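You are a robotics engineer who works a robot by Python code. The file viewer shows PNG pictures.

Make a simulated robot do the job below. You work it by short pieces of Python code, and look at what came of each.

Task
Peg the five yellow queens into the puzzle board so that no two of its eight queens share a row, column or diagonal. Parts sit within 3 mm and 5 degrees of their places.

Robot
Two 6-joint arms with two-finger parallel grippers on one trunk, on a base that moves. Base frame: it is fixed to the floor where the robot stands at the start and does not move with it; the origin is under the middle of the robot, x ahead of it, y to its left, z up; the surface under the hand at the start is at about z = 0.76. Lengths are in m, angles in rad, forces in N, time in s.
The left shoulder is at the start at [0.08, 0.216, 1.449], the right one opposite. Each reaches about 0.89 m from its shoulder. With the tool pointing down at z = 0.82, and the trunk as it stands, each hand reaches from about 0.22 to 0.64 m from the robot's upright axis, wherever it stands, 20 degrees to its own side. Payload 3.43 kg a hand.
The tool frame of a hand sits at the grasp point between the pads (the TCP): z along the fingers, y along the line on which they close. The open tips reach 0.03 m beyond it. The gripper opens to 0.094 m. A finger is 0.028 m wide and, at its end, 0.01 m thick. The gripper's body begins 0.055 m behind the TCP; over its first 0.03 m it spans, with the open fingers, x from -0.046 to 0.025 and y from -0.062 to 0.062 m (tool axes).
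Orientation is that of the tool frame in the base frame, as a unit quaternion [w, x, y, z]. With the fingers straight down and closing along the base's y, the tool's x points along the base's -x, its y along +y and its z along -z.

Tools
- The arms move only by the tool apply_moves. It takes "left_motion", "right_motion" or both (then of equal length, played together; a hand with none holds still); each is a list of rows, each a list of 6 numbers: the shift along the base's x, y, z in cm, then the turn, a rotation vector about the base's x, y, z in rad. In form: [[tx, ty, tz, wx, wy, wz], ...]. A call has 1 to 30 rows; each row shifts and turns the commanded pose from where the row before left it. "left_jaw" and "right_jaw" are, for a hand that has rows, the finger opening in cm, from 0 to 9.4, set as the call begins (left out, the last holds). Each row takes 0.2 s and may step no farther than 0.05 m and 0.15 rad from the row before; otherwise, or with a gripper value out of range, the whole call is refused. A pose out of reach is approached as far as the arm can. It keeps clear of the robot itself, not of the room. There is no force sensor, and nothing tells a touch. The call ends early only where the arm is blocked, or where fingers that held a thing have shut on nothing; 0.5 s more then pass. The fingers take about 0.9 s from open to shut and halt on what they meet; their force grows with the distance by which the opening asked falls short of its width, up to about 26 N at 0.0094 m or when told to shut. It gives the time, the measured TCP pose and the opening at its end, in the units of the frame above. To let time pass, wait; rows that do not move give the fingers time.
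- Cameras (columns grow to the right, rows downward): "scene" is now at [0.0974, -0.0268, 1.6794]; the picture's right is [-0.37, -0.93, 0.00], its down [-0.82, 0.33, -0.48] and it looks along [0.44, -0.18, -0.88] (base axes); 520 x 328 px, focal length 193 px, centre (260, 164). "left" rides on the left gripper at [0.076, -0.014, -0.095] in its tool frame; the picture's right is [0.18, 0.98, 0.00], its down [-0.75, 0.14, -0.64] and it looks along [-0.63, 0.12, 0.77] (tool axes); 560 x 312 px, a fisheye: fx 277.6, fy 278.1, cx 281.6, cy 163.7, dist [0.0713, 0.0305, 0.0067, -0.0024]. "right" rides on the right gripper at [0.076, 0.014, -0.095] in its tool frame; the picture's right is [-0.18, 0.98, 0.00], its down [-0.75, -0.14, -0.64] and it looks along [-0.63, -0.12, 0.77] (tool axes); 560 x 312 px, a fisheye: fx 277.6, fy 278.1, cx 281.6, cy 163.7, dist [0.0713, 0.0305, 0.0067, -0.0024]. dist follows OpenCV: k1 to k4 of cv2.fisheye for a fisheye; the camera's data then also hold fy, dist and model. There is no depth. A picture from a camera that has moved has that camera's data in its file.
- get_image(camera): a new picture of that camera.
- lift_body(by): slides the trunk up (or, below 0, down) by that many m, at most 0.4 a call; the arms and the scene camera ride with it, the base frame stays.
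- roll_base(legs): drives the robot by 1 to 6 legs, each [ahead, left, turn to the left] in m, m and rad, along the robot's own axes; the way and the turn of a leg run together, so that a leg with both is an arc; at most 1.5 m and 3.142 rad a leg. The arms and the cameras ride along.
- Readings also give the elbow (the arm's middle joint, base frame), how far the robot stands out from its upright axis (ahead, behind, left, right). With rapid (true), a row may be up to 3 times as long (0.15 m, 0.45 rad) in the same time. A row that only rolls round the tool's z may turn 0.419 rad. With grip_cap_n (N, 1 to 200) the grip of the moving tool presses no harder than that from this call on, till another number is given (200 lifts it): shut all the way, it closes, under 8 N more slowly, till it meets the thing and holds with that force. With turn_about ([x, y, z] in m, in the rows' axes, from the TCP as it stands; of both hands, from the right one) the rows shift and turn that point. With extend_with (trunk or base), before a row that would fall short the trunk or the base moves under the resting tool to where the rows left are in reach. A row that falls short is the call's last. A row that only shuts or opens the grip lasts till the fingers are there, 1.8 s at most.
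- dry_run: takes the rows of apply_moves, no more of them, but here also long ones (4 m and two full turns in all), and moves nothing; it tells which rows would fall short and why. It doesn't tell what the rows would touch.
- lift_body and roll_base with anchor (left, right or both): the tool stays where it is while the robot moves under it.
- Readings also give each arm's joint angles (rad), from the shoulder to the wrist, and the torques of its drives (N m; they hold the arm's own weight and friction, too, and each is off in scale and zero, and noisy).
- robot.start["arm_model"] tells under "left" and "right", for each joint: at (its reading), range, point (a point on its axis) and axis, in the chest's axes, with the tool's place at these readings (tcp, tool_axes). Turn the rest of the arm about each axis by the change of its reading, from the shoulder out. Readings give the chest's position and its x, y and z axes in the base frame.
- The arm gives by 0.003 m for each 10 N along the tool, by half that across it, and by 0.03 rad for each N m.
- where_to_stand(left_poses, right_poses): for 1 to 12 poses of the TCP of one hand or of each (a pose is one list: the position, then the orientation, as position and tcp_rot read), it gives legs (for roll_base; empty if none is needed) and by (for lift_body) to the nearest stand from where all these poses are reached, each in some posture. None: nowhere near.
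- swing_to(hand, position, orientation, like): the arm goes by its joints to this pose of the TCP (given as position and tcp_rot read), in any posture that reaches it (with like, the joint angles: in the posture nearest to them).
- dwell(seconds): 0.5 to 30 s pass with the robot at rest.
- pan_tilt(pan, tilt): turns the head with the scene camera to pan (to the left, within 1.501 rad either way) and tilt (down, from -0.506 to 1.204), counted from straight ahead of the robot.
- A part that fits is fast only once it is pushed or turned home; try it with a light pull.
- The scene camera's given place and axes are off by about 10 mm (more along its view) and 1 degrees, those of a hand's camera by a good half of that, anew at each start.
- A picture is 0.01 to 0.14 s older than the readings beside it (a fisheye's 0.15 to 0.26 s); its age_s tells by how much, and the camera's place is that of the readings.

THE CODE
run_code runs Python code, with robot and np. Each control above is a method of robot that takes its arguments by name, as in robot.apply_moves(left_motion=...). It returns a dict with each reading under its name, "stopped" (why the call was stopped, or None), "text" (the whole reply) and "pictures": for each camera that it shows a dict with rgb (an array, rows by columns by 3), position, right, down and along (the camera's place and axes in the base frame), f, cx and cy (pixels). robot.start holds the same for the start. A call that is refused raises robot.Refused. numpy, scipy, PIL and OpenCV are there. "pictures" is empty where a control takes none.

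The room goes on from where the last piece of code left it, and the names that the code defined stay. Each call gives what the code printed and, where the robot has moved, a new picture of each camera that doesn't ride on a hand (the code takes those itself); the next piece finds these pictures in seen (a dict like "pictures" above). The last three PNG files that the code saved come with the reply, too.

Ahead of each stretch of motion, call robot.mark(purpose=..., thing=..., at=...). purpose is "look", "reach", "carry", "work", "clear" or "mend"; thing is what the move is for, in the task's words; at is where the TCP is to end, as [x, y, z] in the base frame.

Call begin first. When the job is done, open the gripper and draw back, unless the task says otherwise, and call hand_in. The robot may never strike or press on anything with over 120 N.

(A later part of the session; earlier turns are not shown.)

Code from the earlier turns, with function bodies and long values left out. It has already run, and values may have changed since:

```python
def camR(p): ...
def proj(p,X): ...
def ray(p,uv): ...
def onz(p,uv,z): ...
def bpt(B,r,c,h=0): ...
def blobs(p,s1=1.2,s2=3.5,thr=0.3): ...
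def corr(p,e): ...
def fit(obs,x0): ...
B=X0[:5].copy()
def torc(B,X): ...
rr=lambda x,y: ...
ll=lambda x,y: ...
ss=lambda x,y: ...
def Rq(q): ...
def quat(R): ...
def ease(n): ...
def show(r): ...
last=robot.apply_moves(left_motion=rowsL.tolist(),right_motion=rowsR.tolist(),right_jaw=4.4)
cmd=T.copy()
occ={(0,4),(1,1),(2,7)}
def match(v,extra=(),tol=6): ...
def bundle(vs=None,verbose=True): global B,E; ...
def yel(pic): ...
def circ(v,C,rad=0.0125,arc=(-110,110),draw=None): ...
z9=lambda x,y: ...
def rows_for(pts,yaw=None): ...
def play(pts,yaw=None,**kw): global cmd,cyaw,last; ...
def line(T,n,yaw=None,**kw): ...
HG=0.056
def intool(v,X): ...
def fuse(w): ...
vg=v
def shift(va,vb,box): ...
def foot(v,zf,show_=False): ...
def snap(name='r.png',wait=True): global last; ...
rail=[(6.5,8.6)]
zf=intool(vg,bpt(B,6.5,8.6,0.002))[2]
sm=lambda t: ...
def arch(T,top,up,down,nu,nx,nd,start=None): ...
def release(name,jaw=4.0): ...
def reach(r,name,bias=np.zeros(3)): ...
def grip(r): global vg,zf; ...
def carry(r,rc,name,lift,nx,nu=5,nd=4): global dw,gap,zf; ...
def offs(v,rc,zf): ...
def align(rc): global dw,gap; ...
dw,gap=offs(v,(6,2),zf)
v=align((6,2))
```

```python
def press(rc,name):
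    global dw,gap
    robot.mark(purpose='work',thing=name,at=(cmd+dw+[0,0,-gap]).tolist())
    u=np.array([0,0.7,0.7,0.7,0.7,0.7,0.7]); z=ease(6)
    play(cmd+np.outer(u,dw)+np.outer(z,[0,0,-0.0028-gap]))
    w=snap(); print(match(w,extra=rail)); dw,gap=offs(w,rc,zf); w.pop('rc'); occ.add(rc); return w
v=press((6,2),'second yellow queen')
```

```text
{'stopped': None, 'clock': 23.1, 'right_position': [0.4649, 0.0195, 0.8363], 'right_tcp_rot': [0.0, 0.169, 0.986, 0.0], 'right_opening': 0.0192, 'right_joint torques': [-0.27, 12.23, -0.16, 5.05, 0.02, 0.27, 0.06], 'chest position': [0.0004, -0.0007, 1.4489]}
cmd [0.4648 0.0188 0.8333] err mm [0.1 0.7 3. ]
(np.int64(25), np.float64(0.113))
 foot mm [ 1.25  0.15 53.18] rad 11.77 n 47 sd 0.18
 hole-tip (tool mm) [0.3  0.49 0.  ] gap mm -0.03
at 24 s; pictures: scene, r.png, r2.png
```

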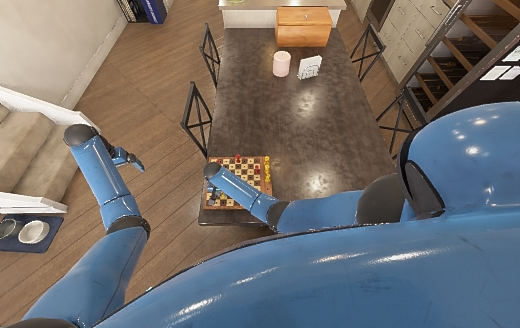

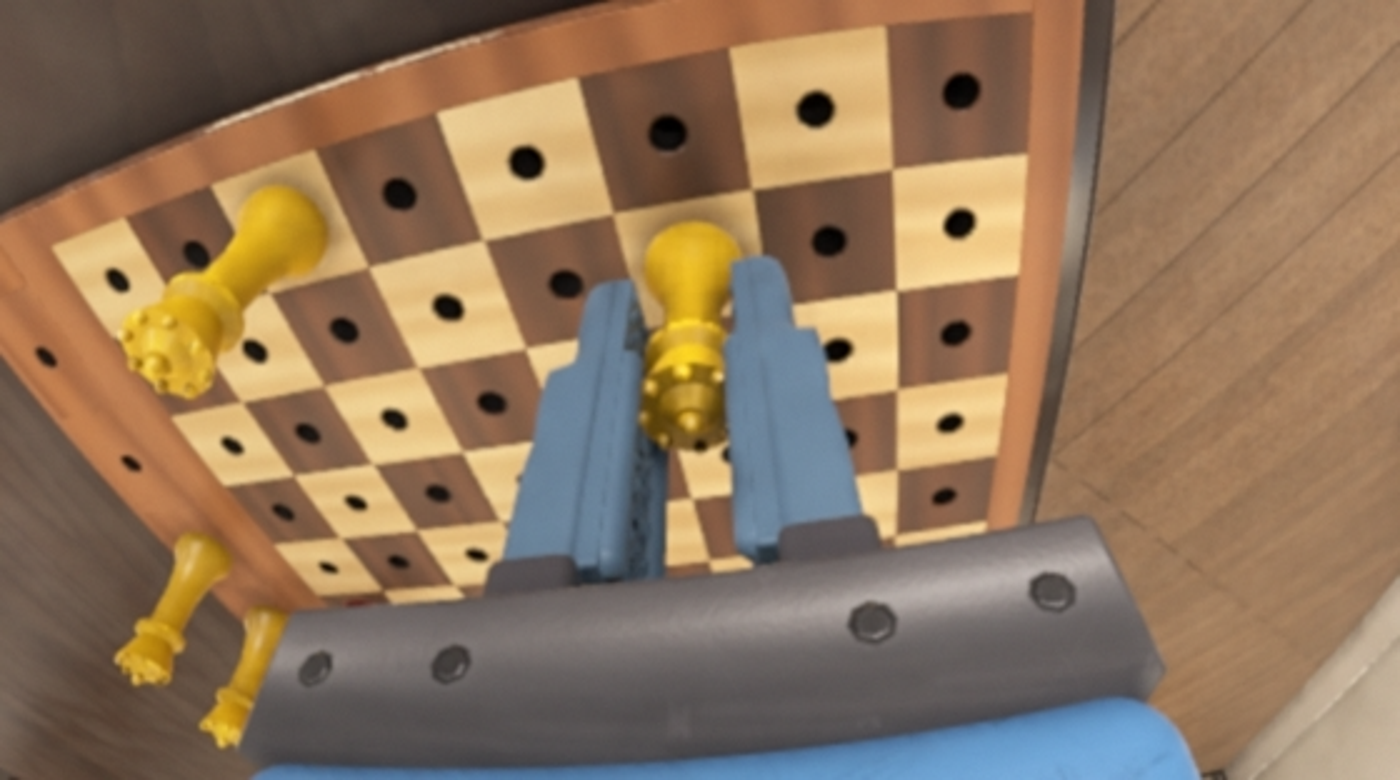

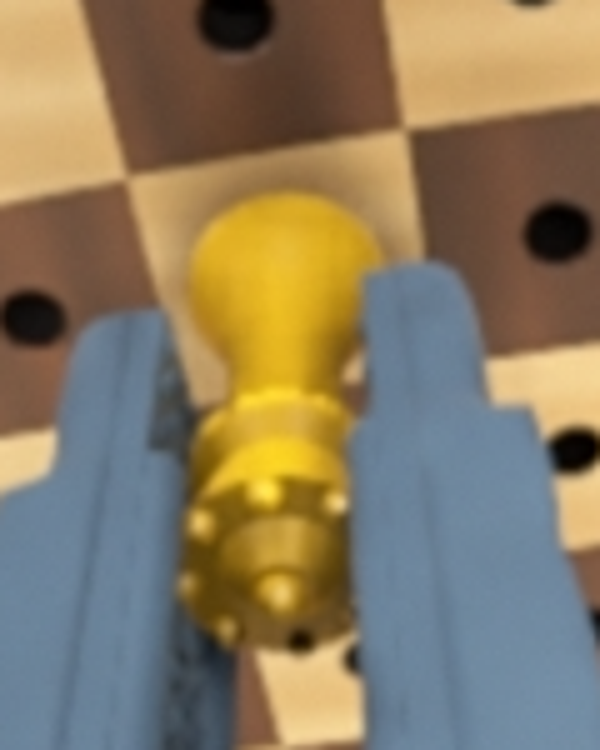

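```python
def reach(r,name):
    T=bpt(B,r,8.6,HG)
    robot.mark(purpose='reach',thing=name,at=T.tolist())
    pts=arch(T,B[2]+0.122,0.045,0.045,4,max(5,np.linalg.norm(T-cmd)*1.5/0.04),5)
    play(pts)
    w=snap(wait=False); print(match(w,extra=rail,tol=12)); w.pop('rc')
    print('head',(intool(w,bpt(B,r,8.6,0.054))*1000).round(2)); return w
release('second yellow queen',3.8)
v=reach(3.5,'third yellow queen')
```

```text
{'stopped': None, 'clock': 24.6, 'right_position': [0.4644, 0.02, 0.8323], 'right_tcp_rot': [0.0, 0.169, 0.986, -0.001], 'right_opening': 0.0385, 'right_joint torques': [-0.15, 13.75, -0.12, 7.1, 0.0, -0.02, 0.05], 'chest position': [-0.0001, -0.0004, 1.449]}
cmd [0.4648 0.0188 0.8333] err mm [-0.4  1.2 -1. ]
{'stopped': None, 'clock': 28.0, 'right_position': [0.4693, -0.2127, 0.8361], 'right_tcp_rot': [0.0, 0.169, 0.986, -0.001], 'right_opening': 0.0385, 'right_joint torques': [-0.34, 11.25, -0.08, 6.74, -0.03, 0.0, 0.07], 'chest position': [0.0, -0.0005, 1.4491]}
cmd [ 0.4677 -0.2128  0.8366] err mm [ 1.6  0.1 -0.5]
(np.int64(23), np.float64(0.1))
head [ 1.09 -0.91  3.01]
at 28 s; pictures: scene, r.png, r2.png
```

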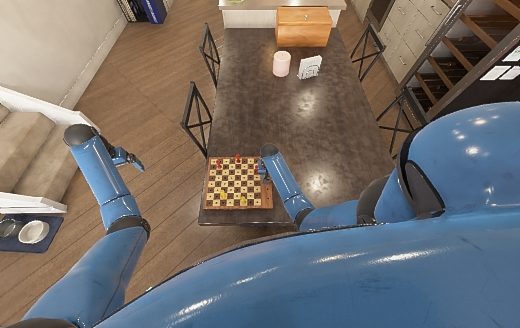

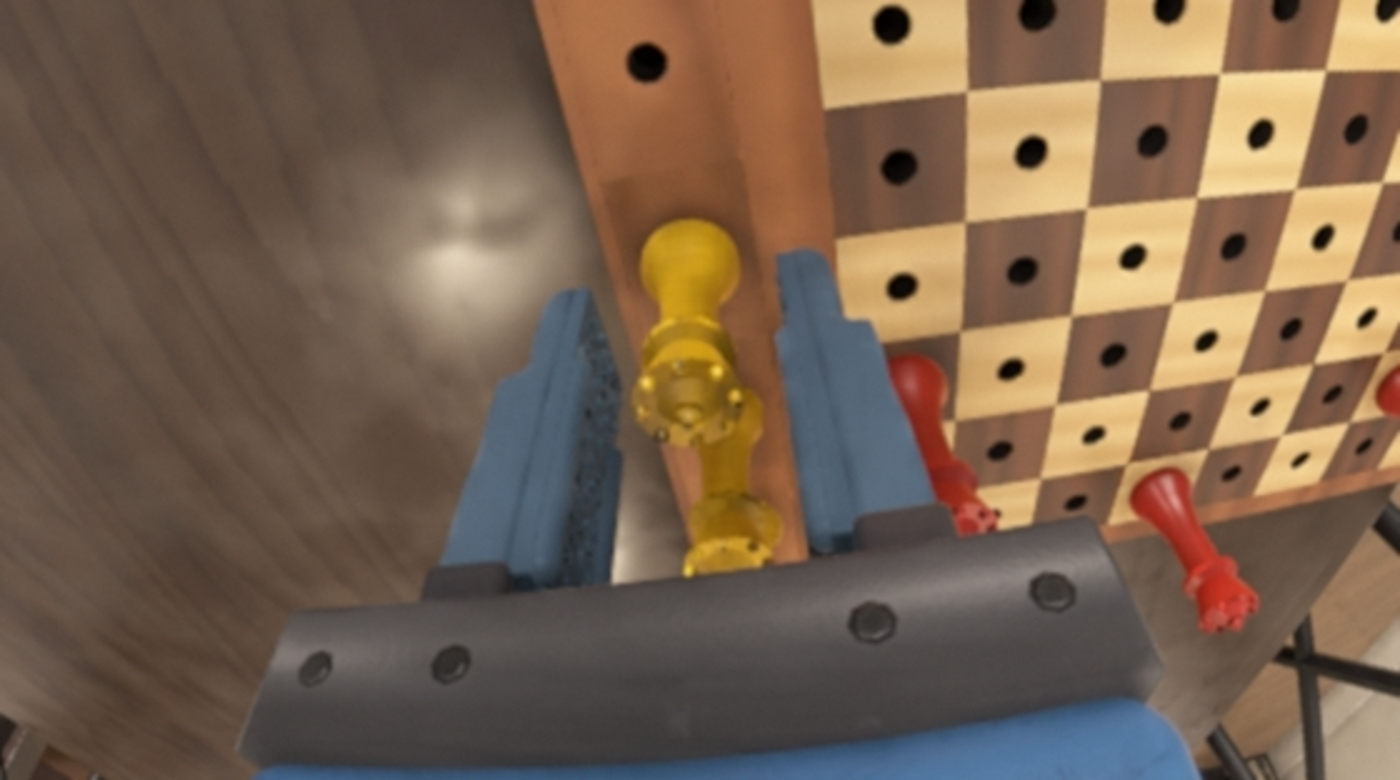

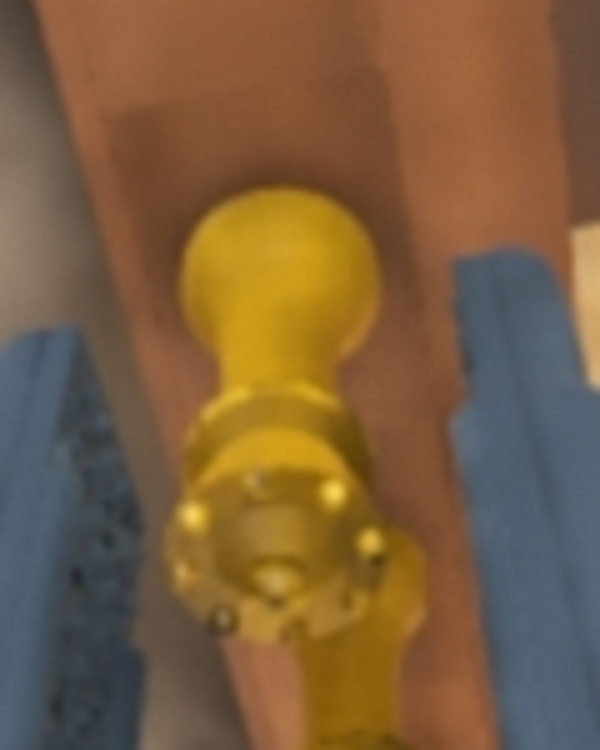

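```python
def carry(r,rc,name,lift,nx,nu=5,nd=4):
    global dw,gap,zf
    hg=zf+0.002; f=intool(vg,bpt(B,r,8.6,0.002))
    robot.mark(purpose='carry',thing=name,at=bpt(B,*rc,hg).tolist())
    T=bpt(B,*rc,hg+0.019)-vg['R'].apply([f[0],0,0])
    pts=arch(T,B[2]+hg+lift,0.028 if lift<0.07 else 0.068,0.008 if lift<0.07 else 0.03,nu,nx,nd)
    d=robot.dry_run(right_motion=rows_for(pts).tolist())['text']; assert 'every row' in d,d
    play(pts); rail.append((r,8.6))
    w=snap(); print(match(w,extra=rail)); bundle(); zf=intool(vg,bpt(B,r,8.6,0.002))[2]
    dw,gap=offs(w,rc,zf); return w
grip(3.5)
v=carry(3.5,(5,6),'third yellow queen',0.04,5,nd=3)
```

```text
{'stopped': None, 'clock': 28.7, 'right_position': [0.4699, -0.2126, 0.8377], 'right_tcp_rot': [0.0, 0.169, 0.986, -0.001], 'right_opening': 0.0195, 'right_joint torques': [-0.15, 10.99, -0.08, 6.85, -0.02, -0.07, 0.07], 'chest position': [0.0, -0.0005, 1.4491]}
cmd [ 0.4677 -0.2128  0.8366] err mm [2.2 0.2 1.1]
(np.int64(23), np.float64(0.099))
rail axis [ 1.29 -0.85 54.51]
 foot mm [ 1.28 -0.88 54.51] rad 11.94 n 46 sd 0.12
{'stopped': None, 'clock': 31.1, 'right_position': [0.4521, -0.1158, 0.8561], 'right_tcp_rot': [-0.001, 0.169, 0.986, -0.001], 'right_opening': 0.0195, 'right_joint torques': [-0.07, 10.0, -0.15, 7.24, -0.07, -0.15, 0.04], 'chest position': [0.0001, -0.0006, 1.4491]}
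cmd [ 0.4512 -0.1157  0.856 ] err mm [ 0.9 -0.1  0.1]
(np.int64(33), np.float64(0.122))
B [ 0.52437 -0.05428  0.78057 -0.34335  0.033  ] sd [0.00047 0.00035 0.00115 0.00129 0.00004]
E [ 0.0002 -0.0027 -0.0044 -0.0028  0.0124  0.0054] sd [0.0003 0.0007 0.001  0.0007 0.001  0.0012] [0.0133 0.03  ] cost 133.1 657
[[-0.09 -0.49 -0.17  1.51  0.68 -0.96]
 [-0.43  0.44  0.04  1.51  0.04 -0.54]
 [ 0.27  0.55  0.18 -0.35  0.1  -0.79]
 [-0.2  -0.47  0.37 -0.02  0.26 -0.43]]
 foot mm [ 1.37 -0.81 54.51] rad 11.75 n 47 sd 0.21
 hole-tip (tool mm) [-0.1  1.   0. ] gap mm 18.58
at 32 s; pictures: scene, g.png, r.png, r2.png
```

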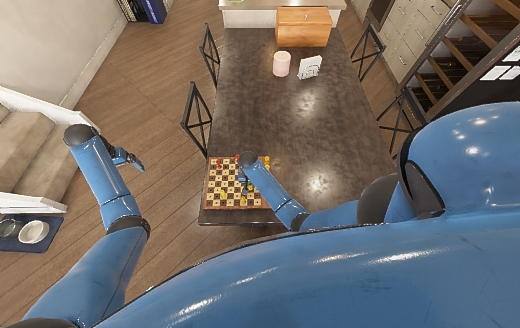

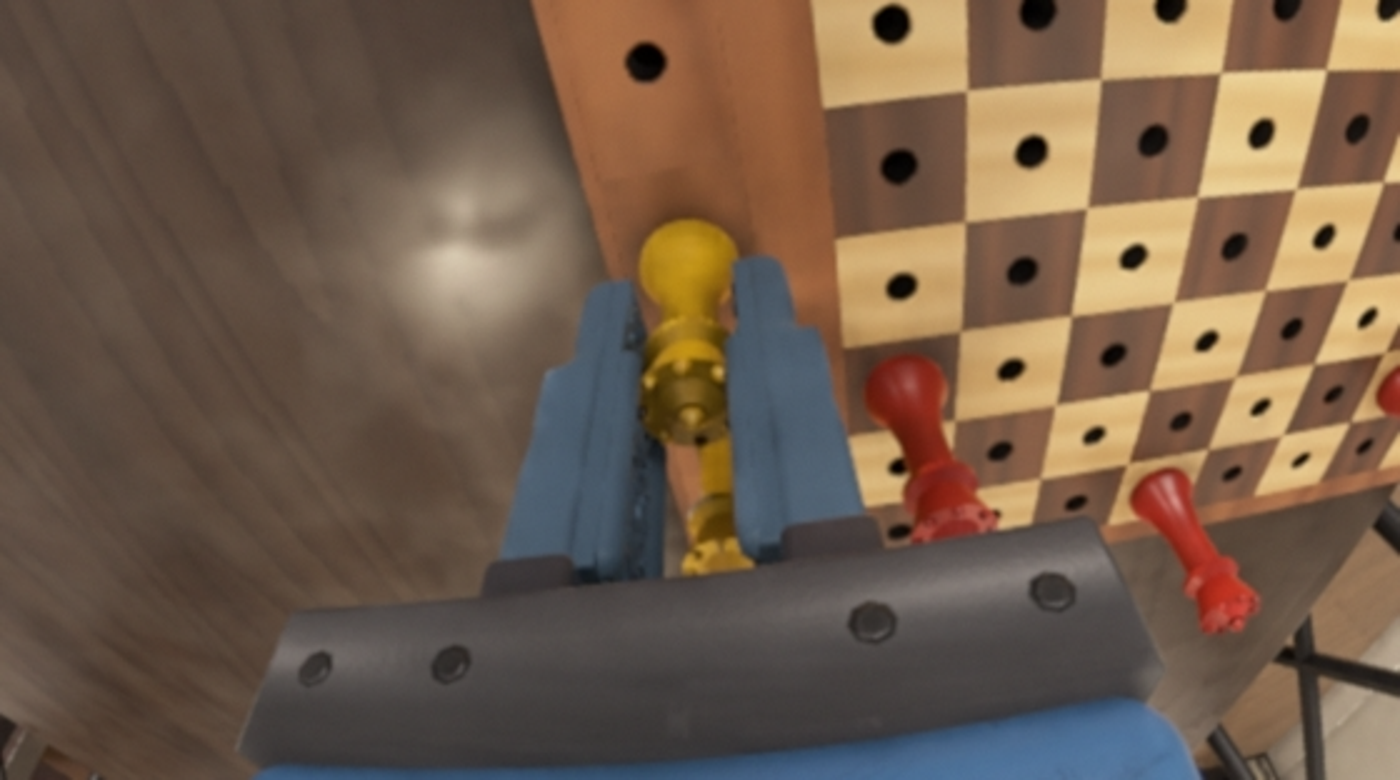

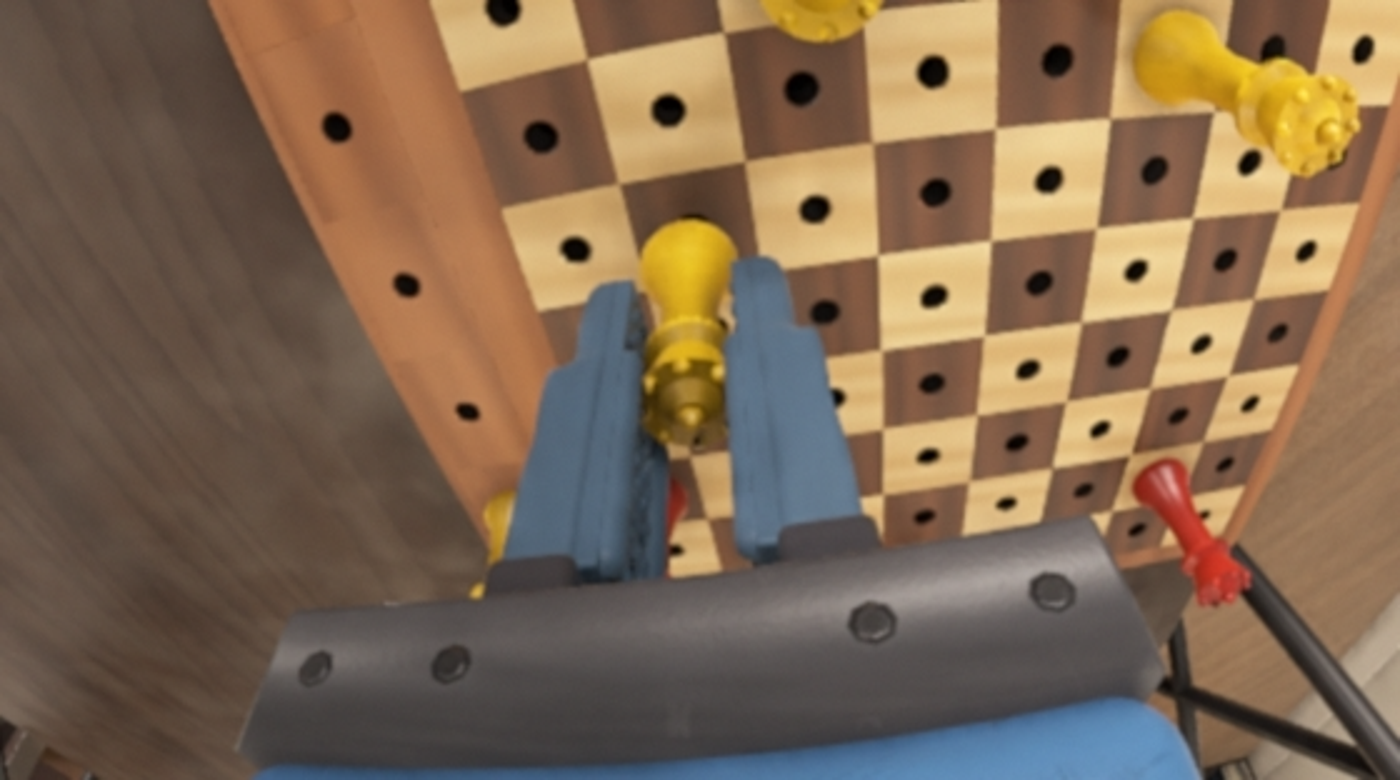

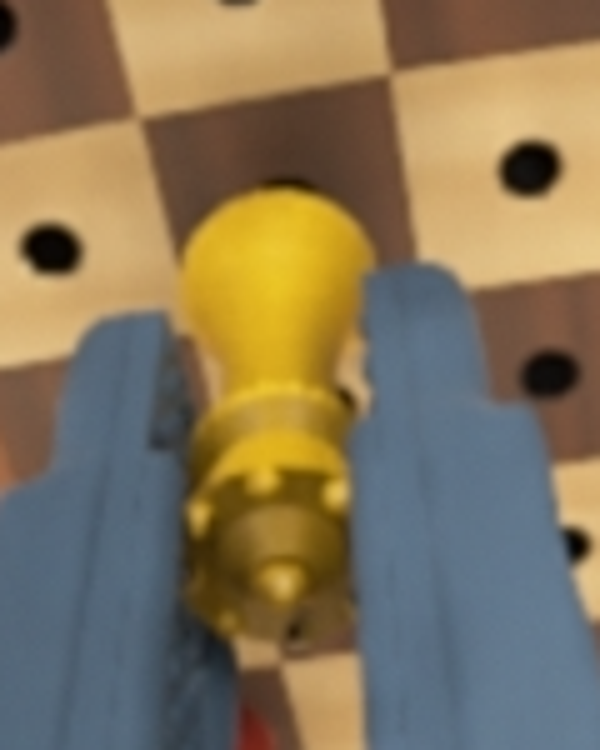

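```python
def offs(v,rc,zf):
    head=intool(vg,bpt(B,*rail[-1],0.054)); head[1]=0
    F=foot(v,zf); tip=F+0.2*(F-head)
    H=intool(v,bpt(B,*rc,0)); d=H-tip; gap=H[2]-zf-0.002; d[2]=0
    print(' hole-tip (tool mm)',(d*1000).round(2),'gap mm',round(gap*1000,2))
    dw=v['R'].apply(d); dw[2]=0
    return dw,gap
dw,gap=offs(v,(5,6),zf)
v=align((5,6))
if np.linalg.norm(dw)<0.0007: v=press((5,6),'third yellow queen')
```

```text
foot mm [ 1.37 -0.81 54.51] rad 11.75 n 47 sd 0.21
 hole-tip (tool mm) [-0.1   1.21  0.  ] gap mm 18.58
{'stopped': None, 'clock': 32.5, 'right_position': [0.4519, -0.1149, 0.8522], 'right_tcp_rot': [-0.001, 0.169, 0.986, -0.001], 'right_opening': 0.0195, 'right_joint torques': [0.02, 10.88, -0.18, 6.98, -0.01, -0.01, 0.03], 'chest position': [0.0, -0.0004, 1.4491]}
cmd [ 0.4517 -0.1146  0.8519] err mm [ 0.2 -0.3  0.3]
(np.int64(33), np.float64(0.127))
 foot mm [ 1.43 -0.87 54.51] rad 11.7 n 46 sd 0.15
 hole-tip (tool mm) [-0.3  -0.01  0.  ] gap mm 14.78
{'stopped': None, 'clock': 34.4, 'right_position': [0.4504, -0.1138, 0.8378], 'right_tcp_rot': [-0.002, 0.169, 0.986, -0.003], 'right_opening': 0.0195, 'right_joint torques': [-1.08, 10.44, -0.16, 5.62, 0.5, 0.59, 0.07], 'chest position': [0.0004, -0.0011, 1.4492]}
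cmd [ 0.4518 -0.1147  0.8344] err mm [-1.4  0.9  3.4]
(np.int64(29), np.float64(0.146))
 foot mm [ 1.46 -0.98 54.51] rad 11.86 n 45 sd 0.1
 hole-tip (tool mm) [-0.41 -0.2   0.  ] gap mm 0.03
at 35 s; pictures: scene, r.png, r2.png
```

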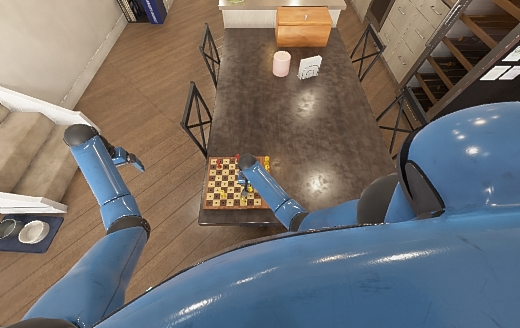

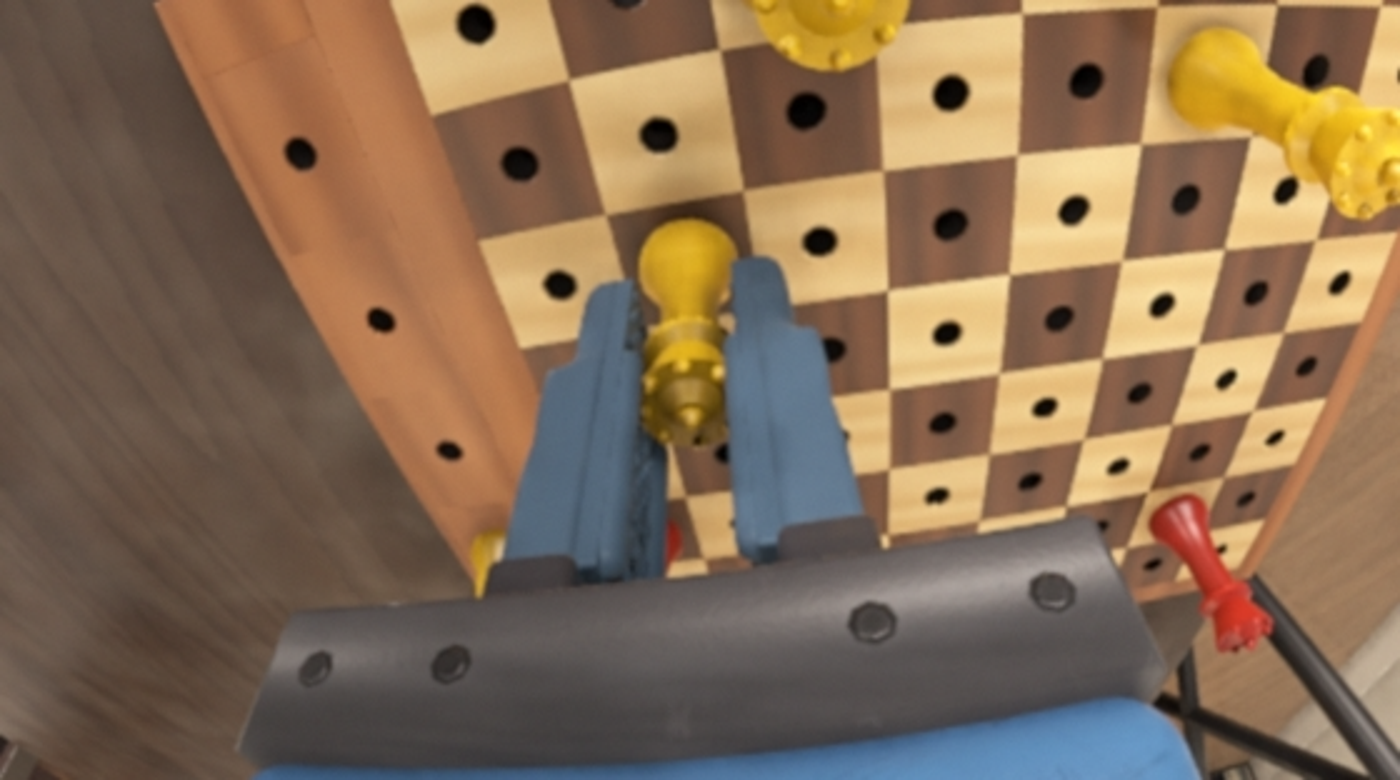

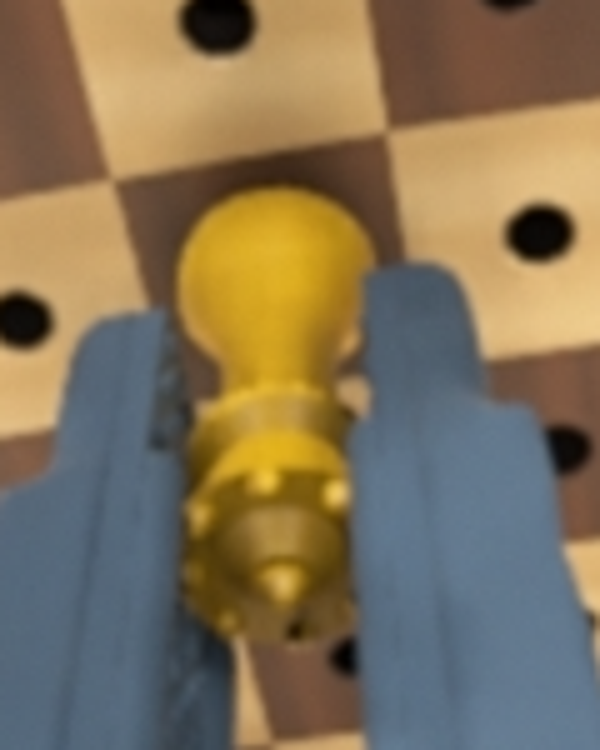

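```python
release('third yellow queen',3.3)
v=reach(2,'fourth yellow queen')
for h in (0.145,0.052):
    print(robot.dry_run(right_motion=[[0,0,9,0,0,0],list((bpt(B,3,0,0.145)-cmd-[0,0,0.09])*100)+[0,0,0],[0,0,(h-0.145)*100,0,0,0]])['text'])
```

```text
{'stopped': None, 'clock': 35.9, 'right_position': [0.451, -0.1136, 0.8346], 'right_tcp_rot': [0.0, 0.169, 0.986, 0.001], 'right_opening': 0.0333, 'right_joint torques': [0.1, 10.19, -0.07, 7.25, 0.03, 0.01, 0.04], 'chest position': [0.0009, -0.0007, 1.4491]}
cmd [ 0.4518 -0.1147  0.8344] err mm [-0.8  1.1  0.2]
{'stopped': None, 'clock': 38.5, 'right_position': [0.5164, -0.2295, 0.8377], 'right_tcp_rot': [-0.001, 0.169, 0.986, 0.001], 'right_opening': 0.0333, 'right_joint torques': [-0.01, 12.71, -0.04, 7.13, 0.02, -0.1, 0.03], 'chest position': [0.0011, 0.0004, 1.4498]}
cmd [ 0.5143 -0.2294  0.8366] err mm [ 2.1 -0.1  1.1]
(np.int64(18), np.float64(0.086))
head [ 0.11 -1.57  4.44]
every row is in reach
right hand would fall short: row 3 (row 3: the arm is stretched; short by 0.022 m and 0.0 rad; the last pose is in reach with the trunk moved by -0.15 m; with extend_with the robot looks for a place from which the rows are in reach)
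at 39 s; pictures: scene, r.png, r2.png
```

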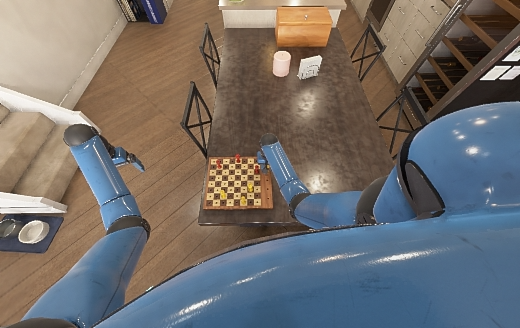

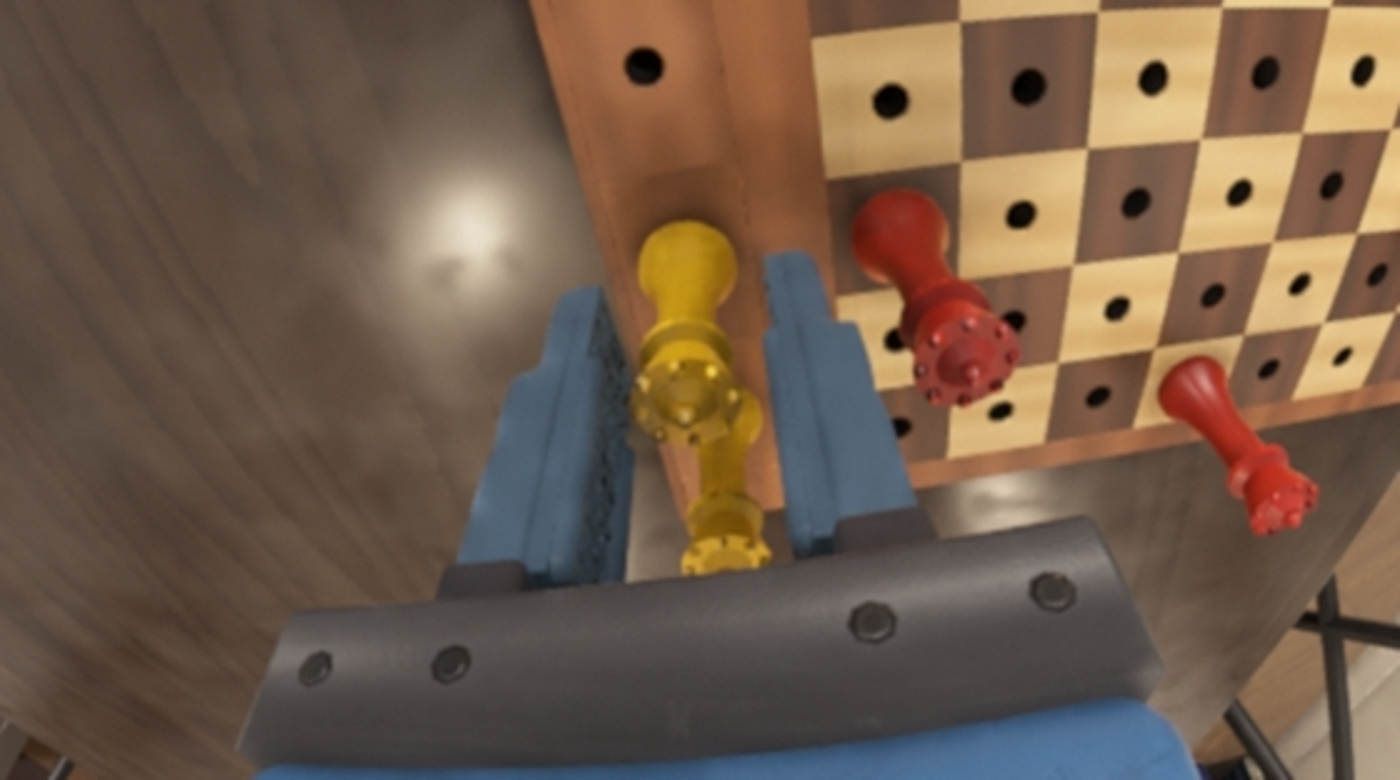

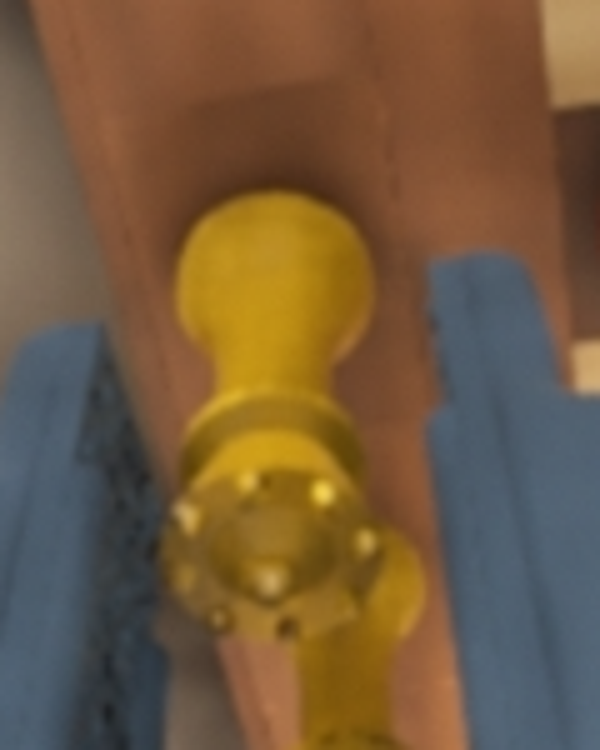

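```python
def grip(r,w):
    global vg,zf
    hd=intool(w,bpt(B,r,8.6,0.054)); d=w['R'].apply([0,hd[1]*0.9,0]); d[2]=0
    play([cmd,cmd] if abs(hd[1])<0.0007 else [cmd]+[cmd+d]*4,right_jaw=0)
    vg=snap('g.png',wait=False); print(match(vg,extra=rail)); bundle(verbose=False)
    f=intool(vg,bpt(B,r,8.6,0.002)); zf=f[2]; print('rail axis',(f*1000).round(2)); foot(vg,zf)
    assert 0.017<last['right_opening']<0.023
grip(2,v)
v=carry(2,(4,3),'fourth yellow queen',0.092,8,nu=7,nd=5)
```

```text
{'stopped': None, 'clock': 39.4, 'right_position': [0.5137, -0.2303, 0.8375], 'right_tcp_rot': [-0.001, 0.169, 0.986, 0.001], 'right_opening': 0.0193, 'right_joint torques': [-0.33, 13.55, -0.02, 6.84, -0.04, -0.07, 0.08], 'chest position': [0.001, 0.0006, 1.4498]}
cmd [ 0.5139 -0.2308  0.8366] err mm [-0.2  0.5  0.9]
(np.int64(18), np.float64(0.082))
rail axis [ 0.41  0.45 54.11]
 foot mm [ 0.42  0.35 54.11] rad 11.96 n 48 sd 0.16
{'stopped': None, 'clock': 43.0, 'right_position': [0.5148, -0.0323, 0.8548], 'right_tcp_rot': [0.0, 0.169, 0.986, 0.001], 'right_opening': 0.0193, 'right_joint torques': [-0.39, 14.67, -0.16, 6.9, -0.05, -0.05, 0.09], 'chest position': [0.001, 0.0006, 1.4498]}
cmd [ 0.5148 -0.0333  0.8557] err mm [ 0.   1.  -0.9]
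(np.int64(32), np.float64(0.118))
B [ 0.52446 -0.05421  0.78049 -0.34309  0.03302] sd [0.00045 0.00034 0.00115 0.00113 0.00004]
E [ 0.0002 -0.0026 -0.0044 -0.0027  0.0127  0.0051] sd [0.0003 0.0007 0.001  0.0006 0.0009 0.001 ] [0.0133 0.03  ] cost 164.4 841
[[-0.12 -0.48  0.41 -0.1   0.16 -0.3 ]
 [ 0.06 -0.29 -0.05  0.67 -0.66  0.29]
 [-0.16  0.04  0.09 -1.51  0.79 -1.22]
 [-0.48  0.31 -0.37  1.67  0.94 -0.39]]
 foot mm [ 0.89  0.26 54.16] rad 11.82 n 48 sd 0.17
 hole-tip (tool mm) [-1.5  -0.93  0.  ] gap mm 17.34
at 44 s; pictures: scene, g.png, r.png, r2.png
```

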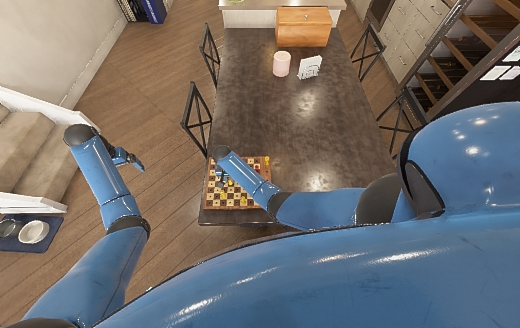

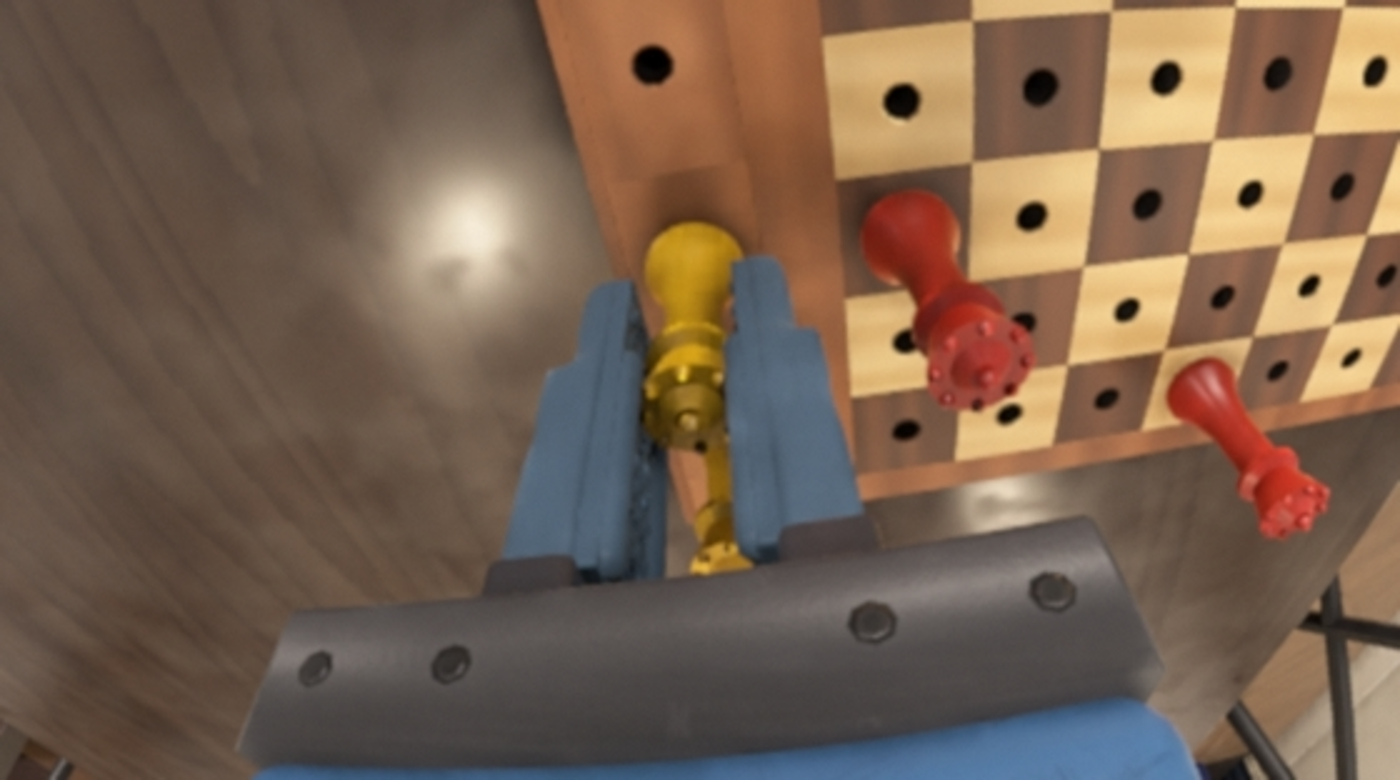

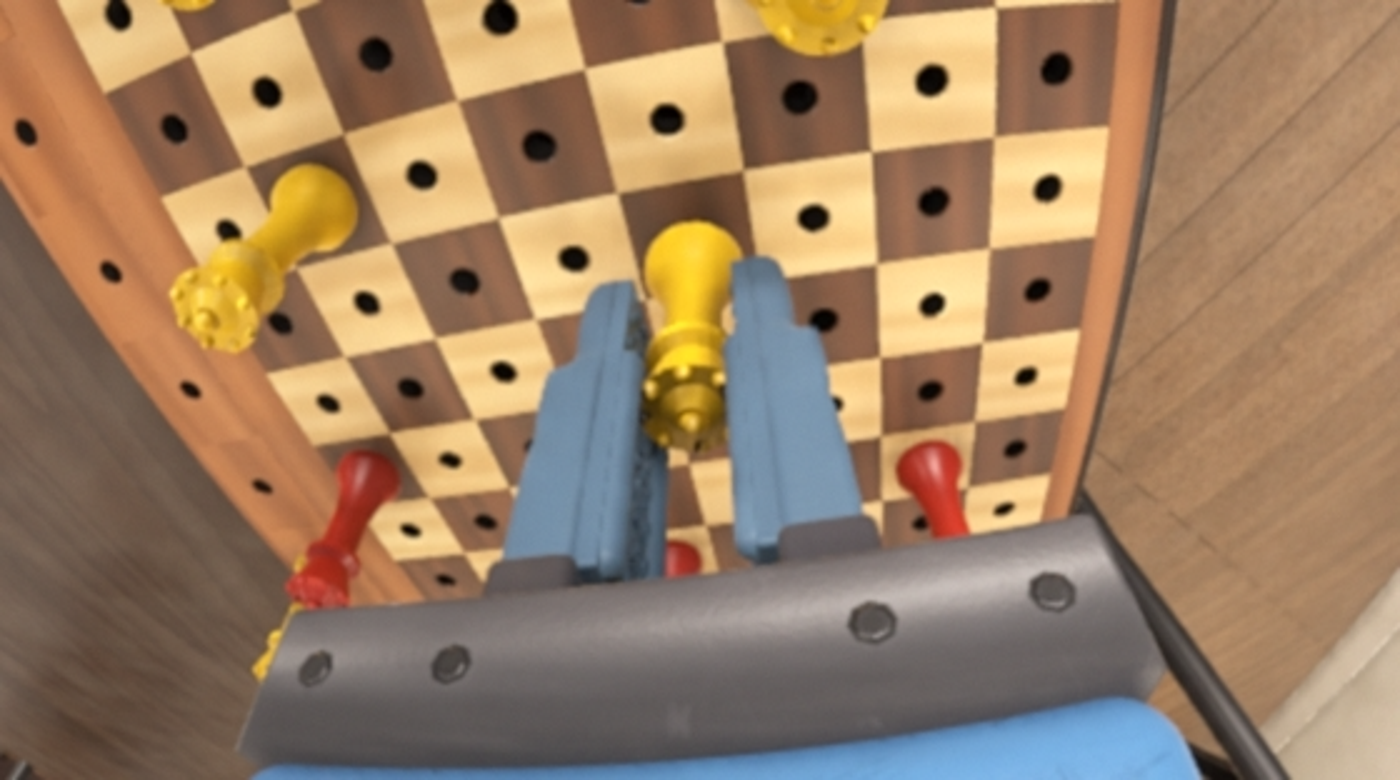

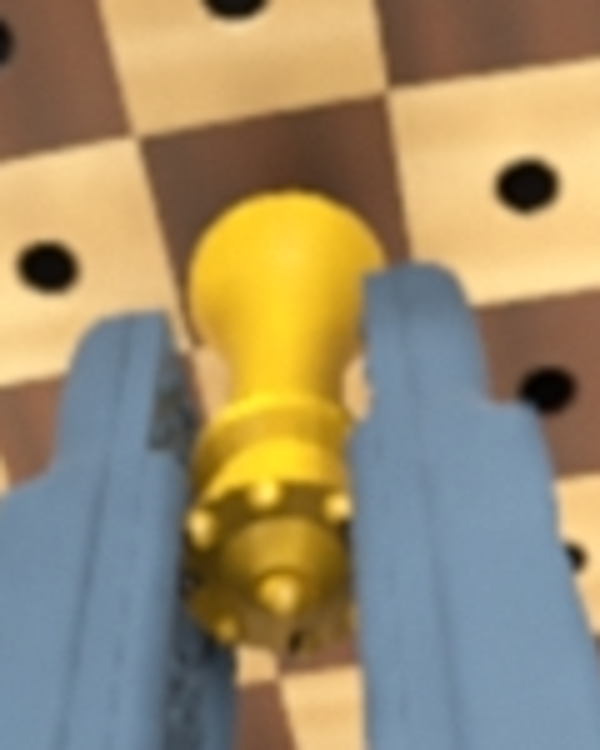

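```python
v=align((4,3))
if np.linalg.norm(dw)<0.0007: v=press((4,3),'fourth yellow queen')
```

```text
{'stopped': None, 'clock': 44.6, 'right_position': [0.5156, -0.0344, 0.8521], 'right_tcp_rot': [-0.001, 0.169, 0.986, 0.001], 'right_opening': 0.0193, 'right_joint torques': [-0.1, 15.68, -0.02, 6.68, 0.01, 0.03, 0.03], 'chest position': [0.0009, 0.0006, 1.4498]}
cmd [ 0.5159 -0.0347  0.8529] err mm [-0.3  0.3 -0.8]
(np.int64(32), np.float64(0.122))
 foot mm [ 0.94  0.28 54.16] rad 11.81 n 48 sd 0.19
 hole-tip (tool mm) [ 0.32 -0.33  0.  ] gap mm 15.51
{'stopped': None, 'clock': 46.4, 'right_position': [0.5153, -0.0351, 0.8363], 'right_tcp_rot': [0.0, 0.169, 0.986, 0.002], 'right_opening': 0.0193, 'right_joint torques': [0.28, 12.42, -0.08, 5.27, -0.19, -0.05, 0.04], 'chest position': [-0.0003, 0.0013, 1.4491]}
cmd [ 0.5156 -0.0348  0.8345] err mm [-0.3 -0.3  1.8]
(np.int64(29), np.float64(0.094))
 foot mm [ 0.73  0.22 54.16] rad 11.86 n 46 sd 0.15
 hole-tip (tool mm) [-0.43  0.22  0.  ] gap mm -0.14
at 47 s; pictures: scene, r.png, r2.png
```

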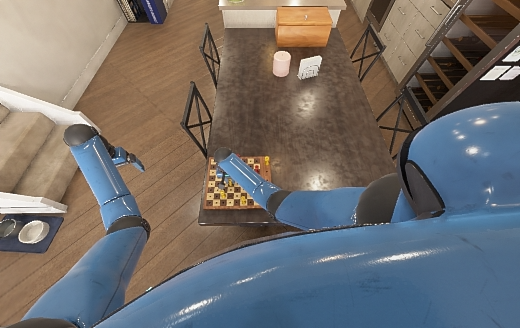

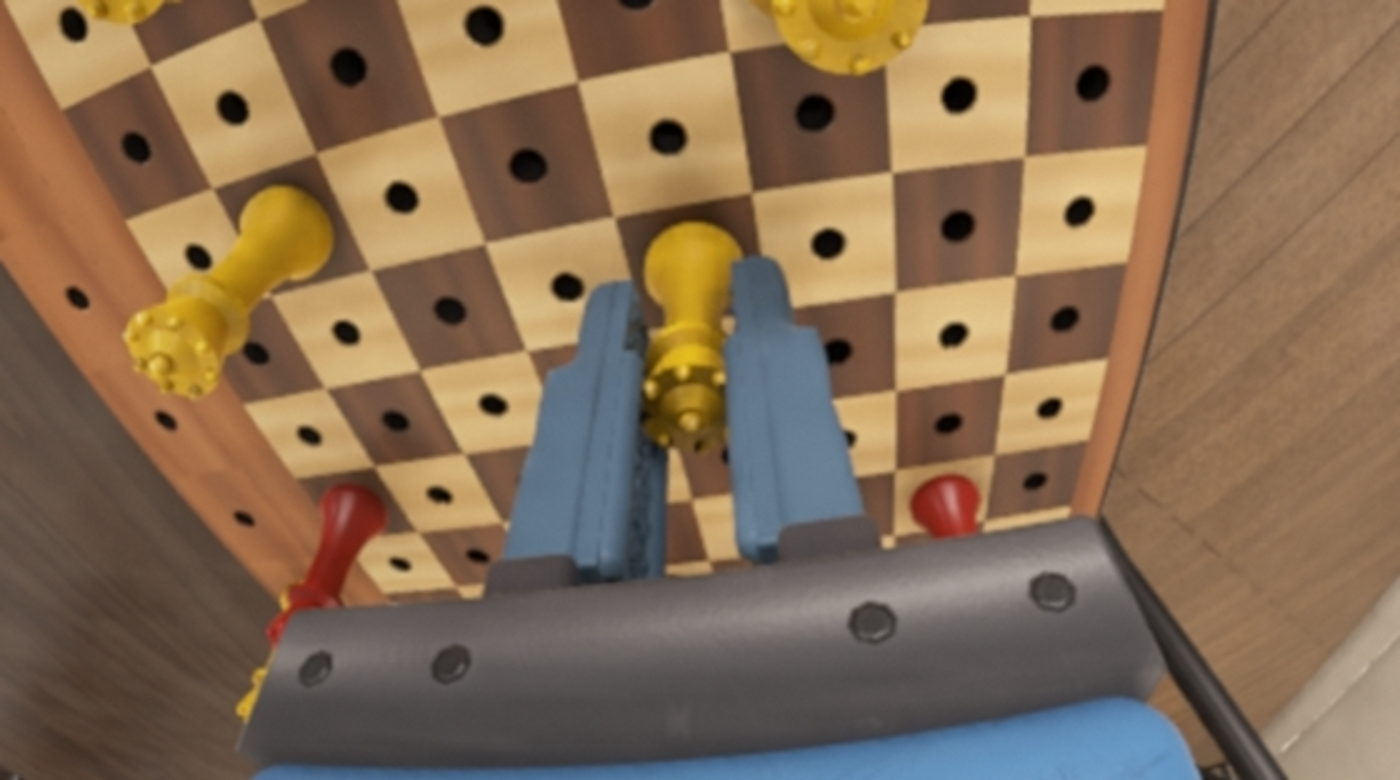

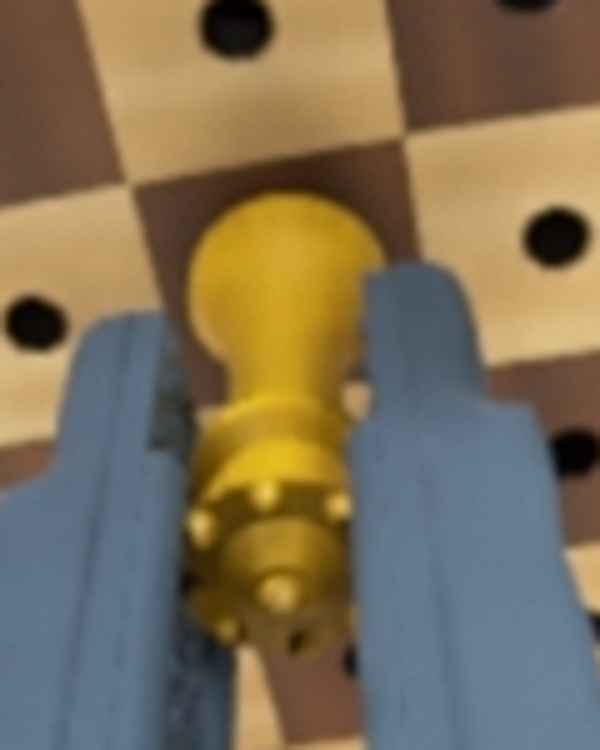

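```python
release('fourth yellow queen',3.8)
v=reach(0.5,'fifth yellow queen')
```

```text
{'stopped': None, 'clock': 47.9, 'right_position': [0.5147, -0.0343, 0.8324], 'right_tcp_rot': [0.0, 0.169, 0.986, 0.001], 'right_opening': 0.0384, 'right_joint torques': [-0.18, 14.87, -0.03, 7.01, -0.01, -0.06, 0.05], 'chest position': [0.0009, 0.0007, 1.4485]}
cmd [ 0.5156 -0.0348  0.8345] err mm [-0.9  0.5 -2.1]
{'stopped': None, 'clock': 51.1, 'right_position': [0.5605, -0.2473, 0.8348], 'right_tcp_rot': [0.0, 0.169, 0.986, 0.001], 'right_opening': 0.0384, 'right_joint torques': [-0.58, 15.86, -0.06, 6.96, -0.04, -0.06, 0.11], 'chest position': [0.0013, 0.0004, 1.4485]}
cmd [ 0.5611 -0.2461  0.8365] err mm [-0.6 -1.2 -1.7]
(np.int64(10), np.float64(0.152))
head [0.64 0.48 4.4 ]
at 51 s; pictures: scene, r.png, r2.png
```

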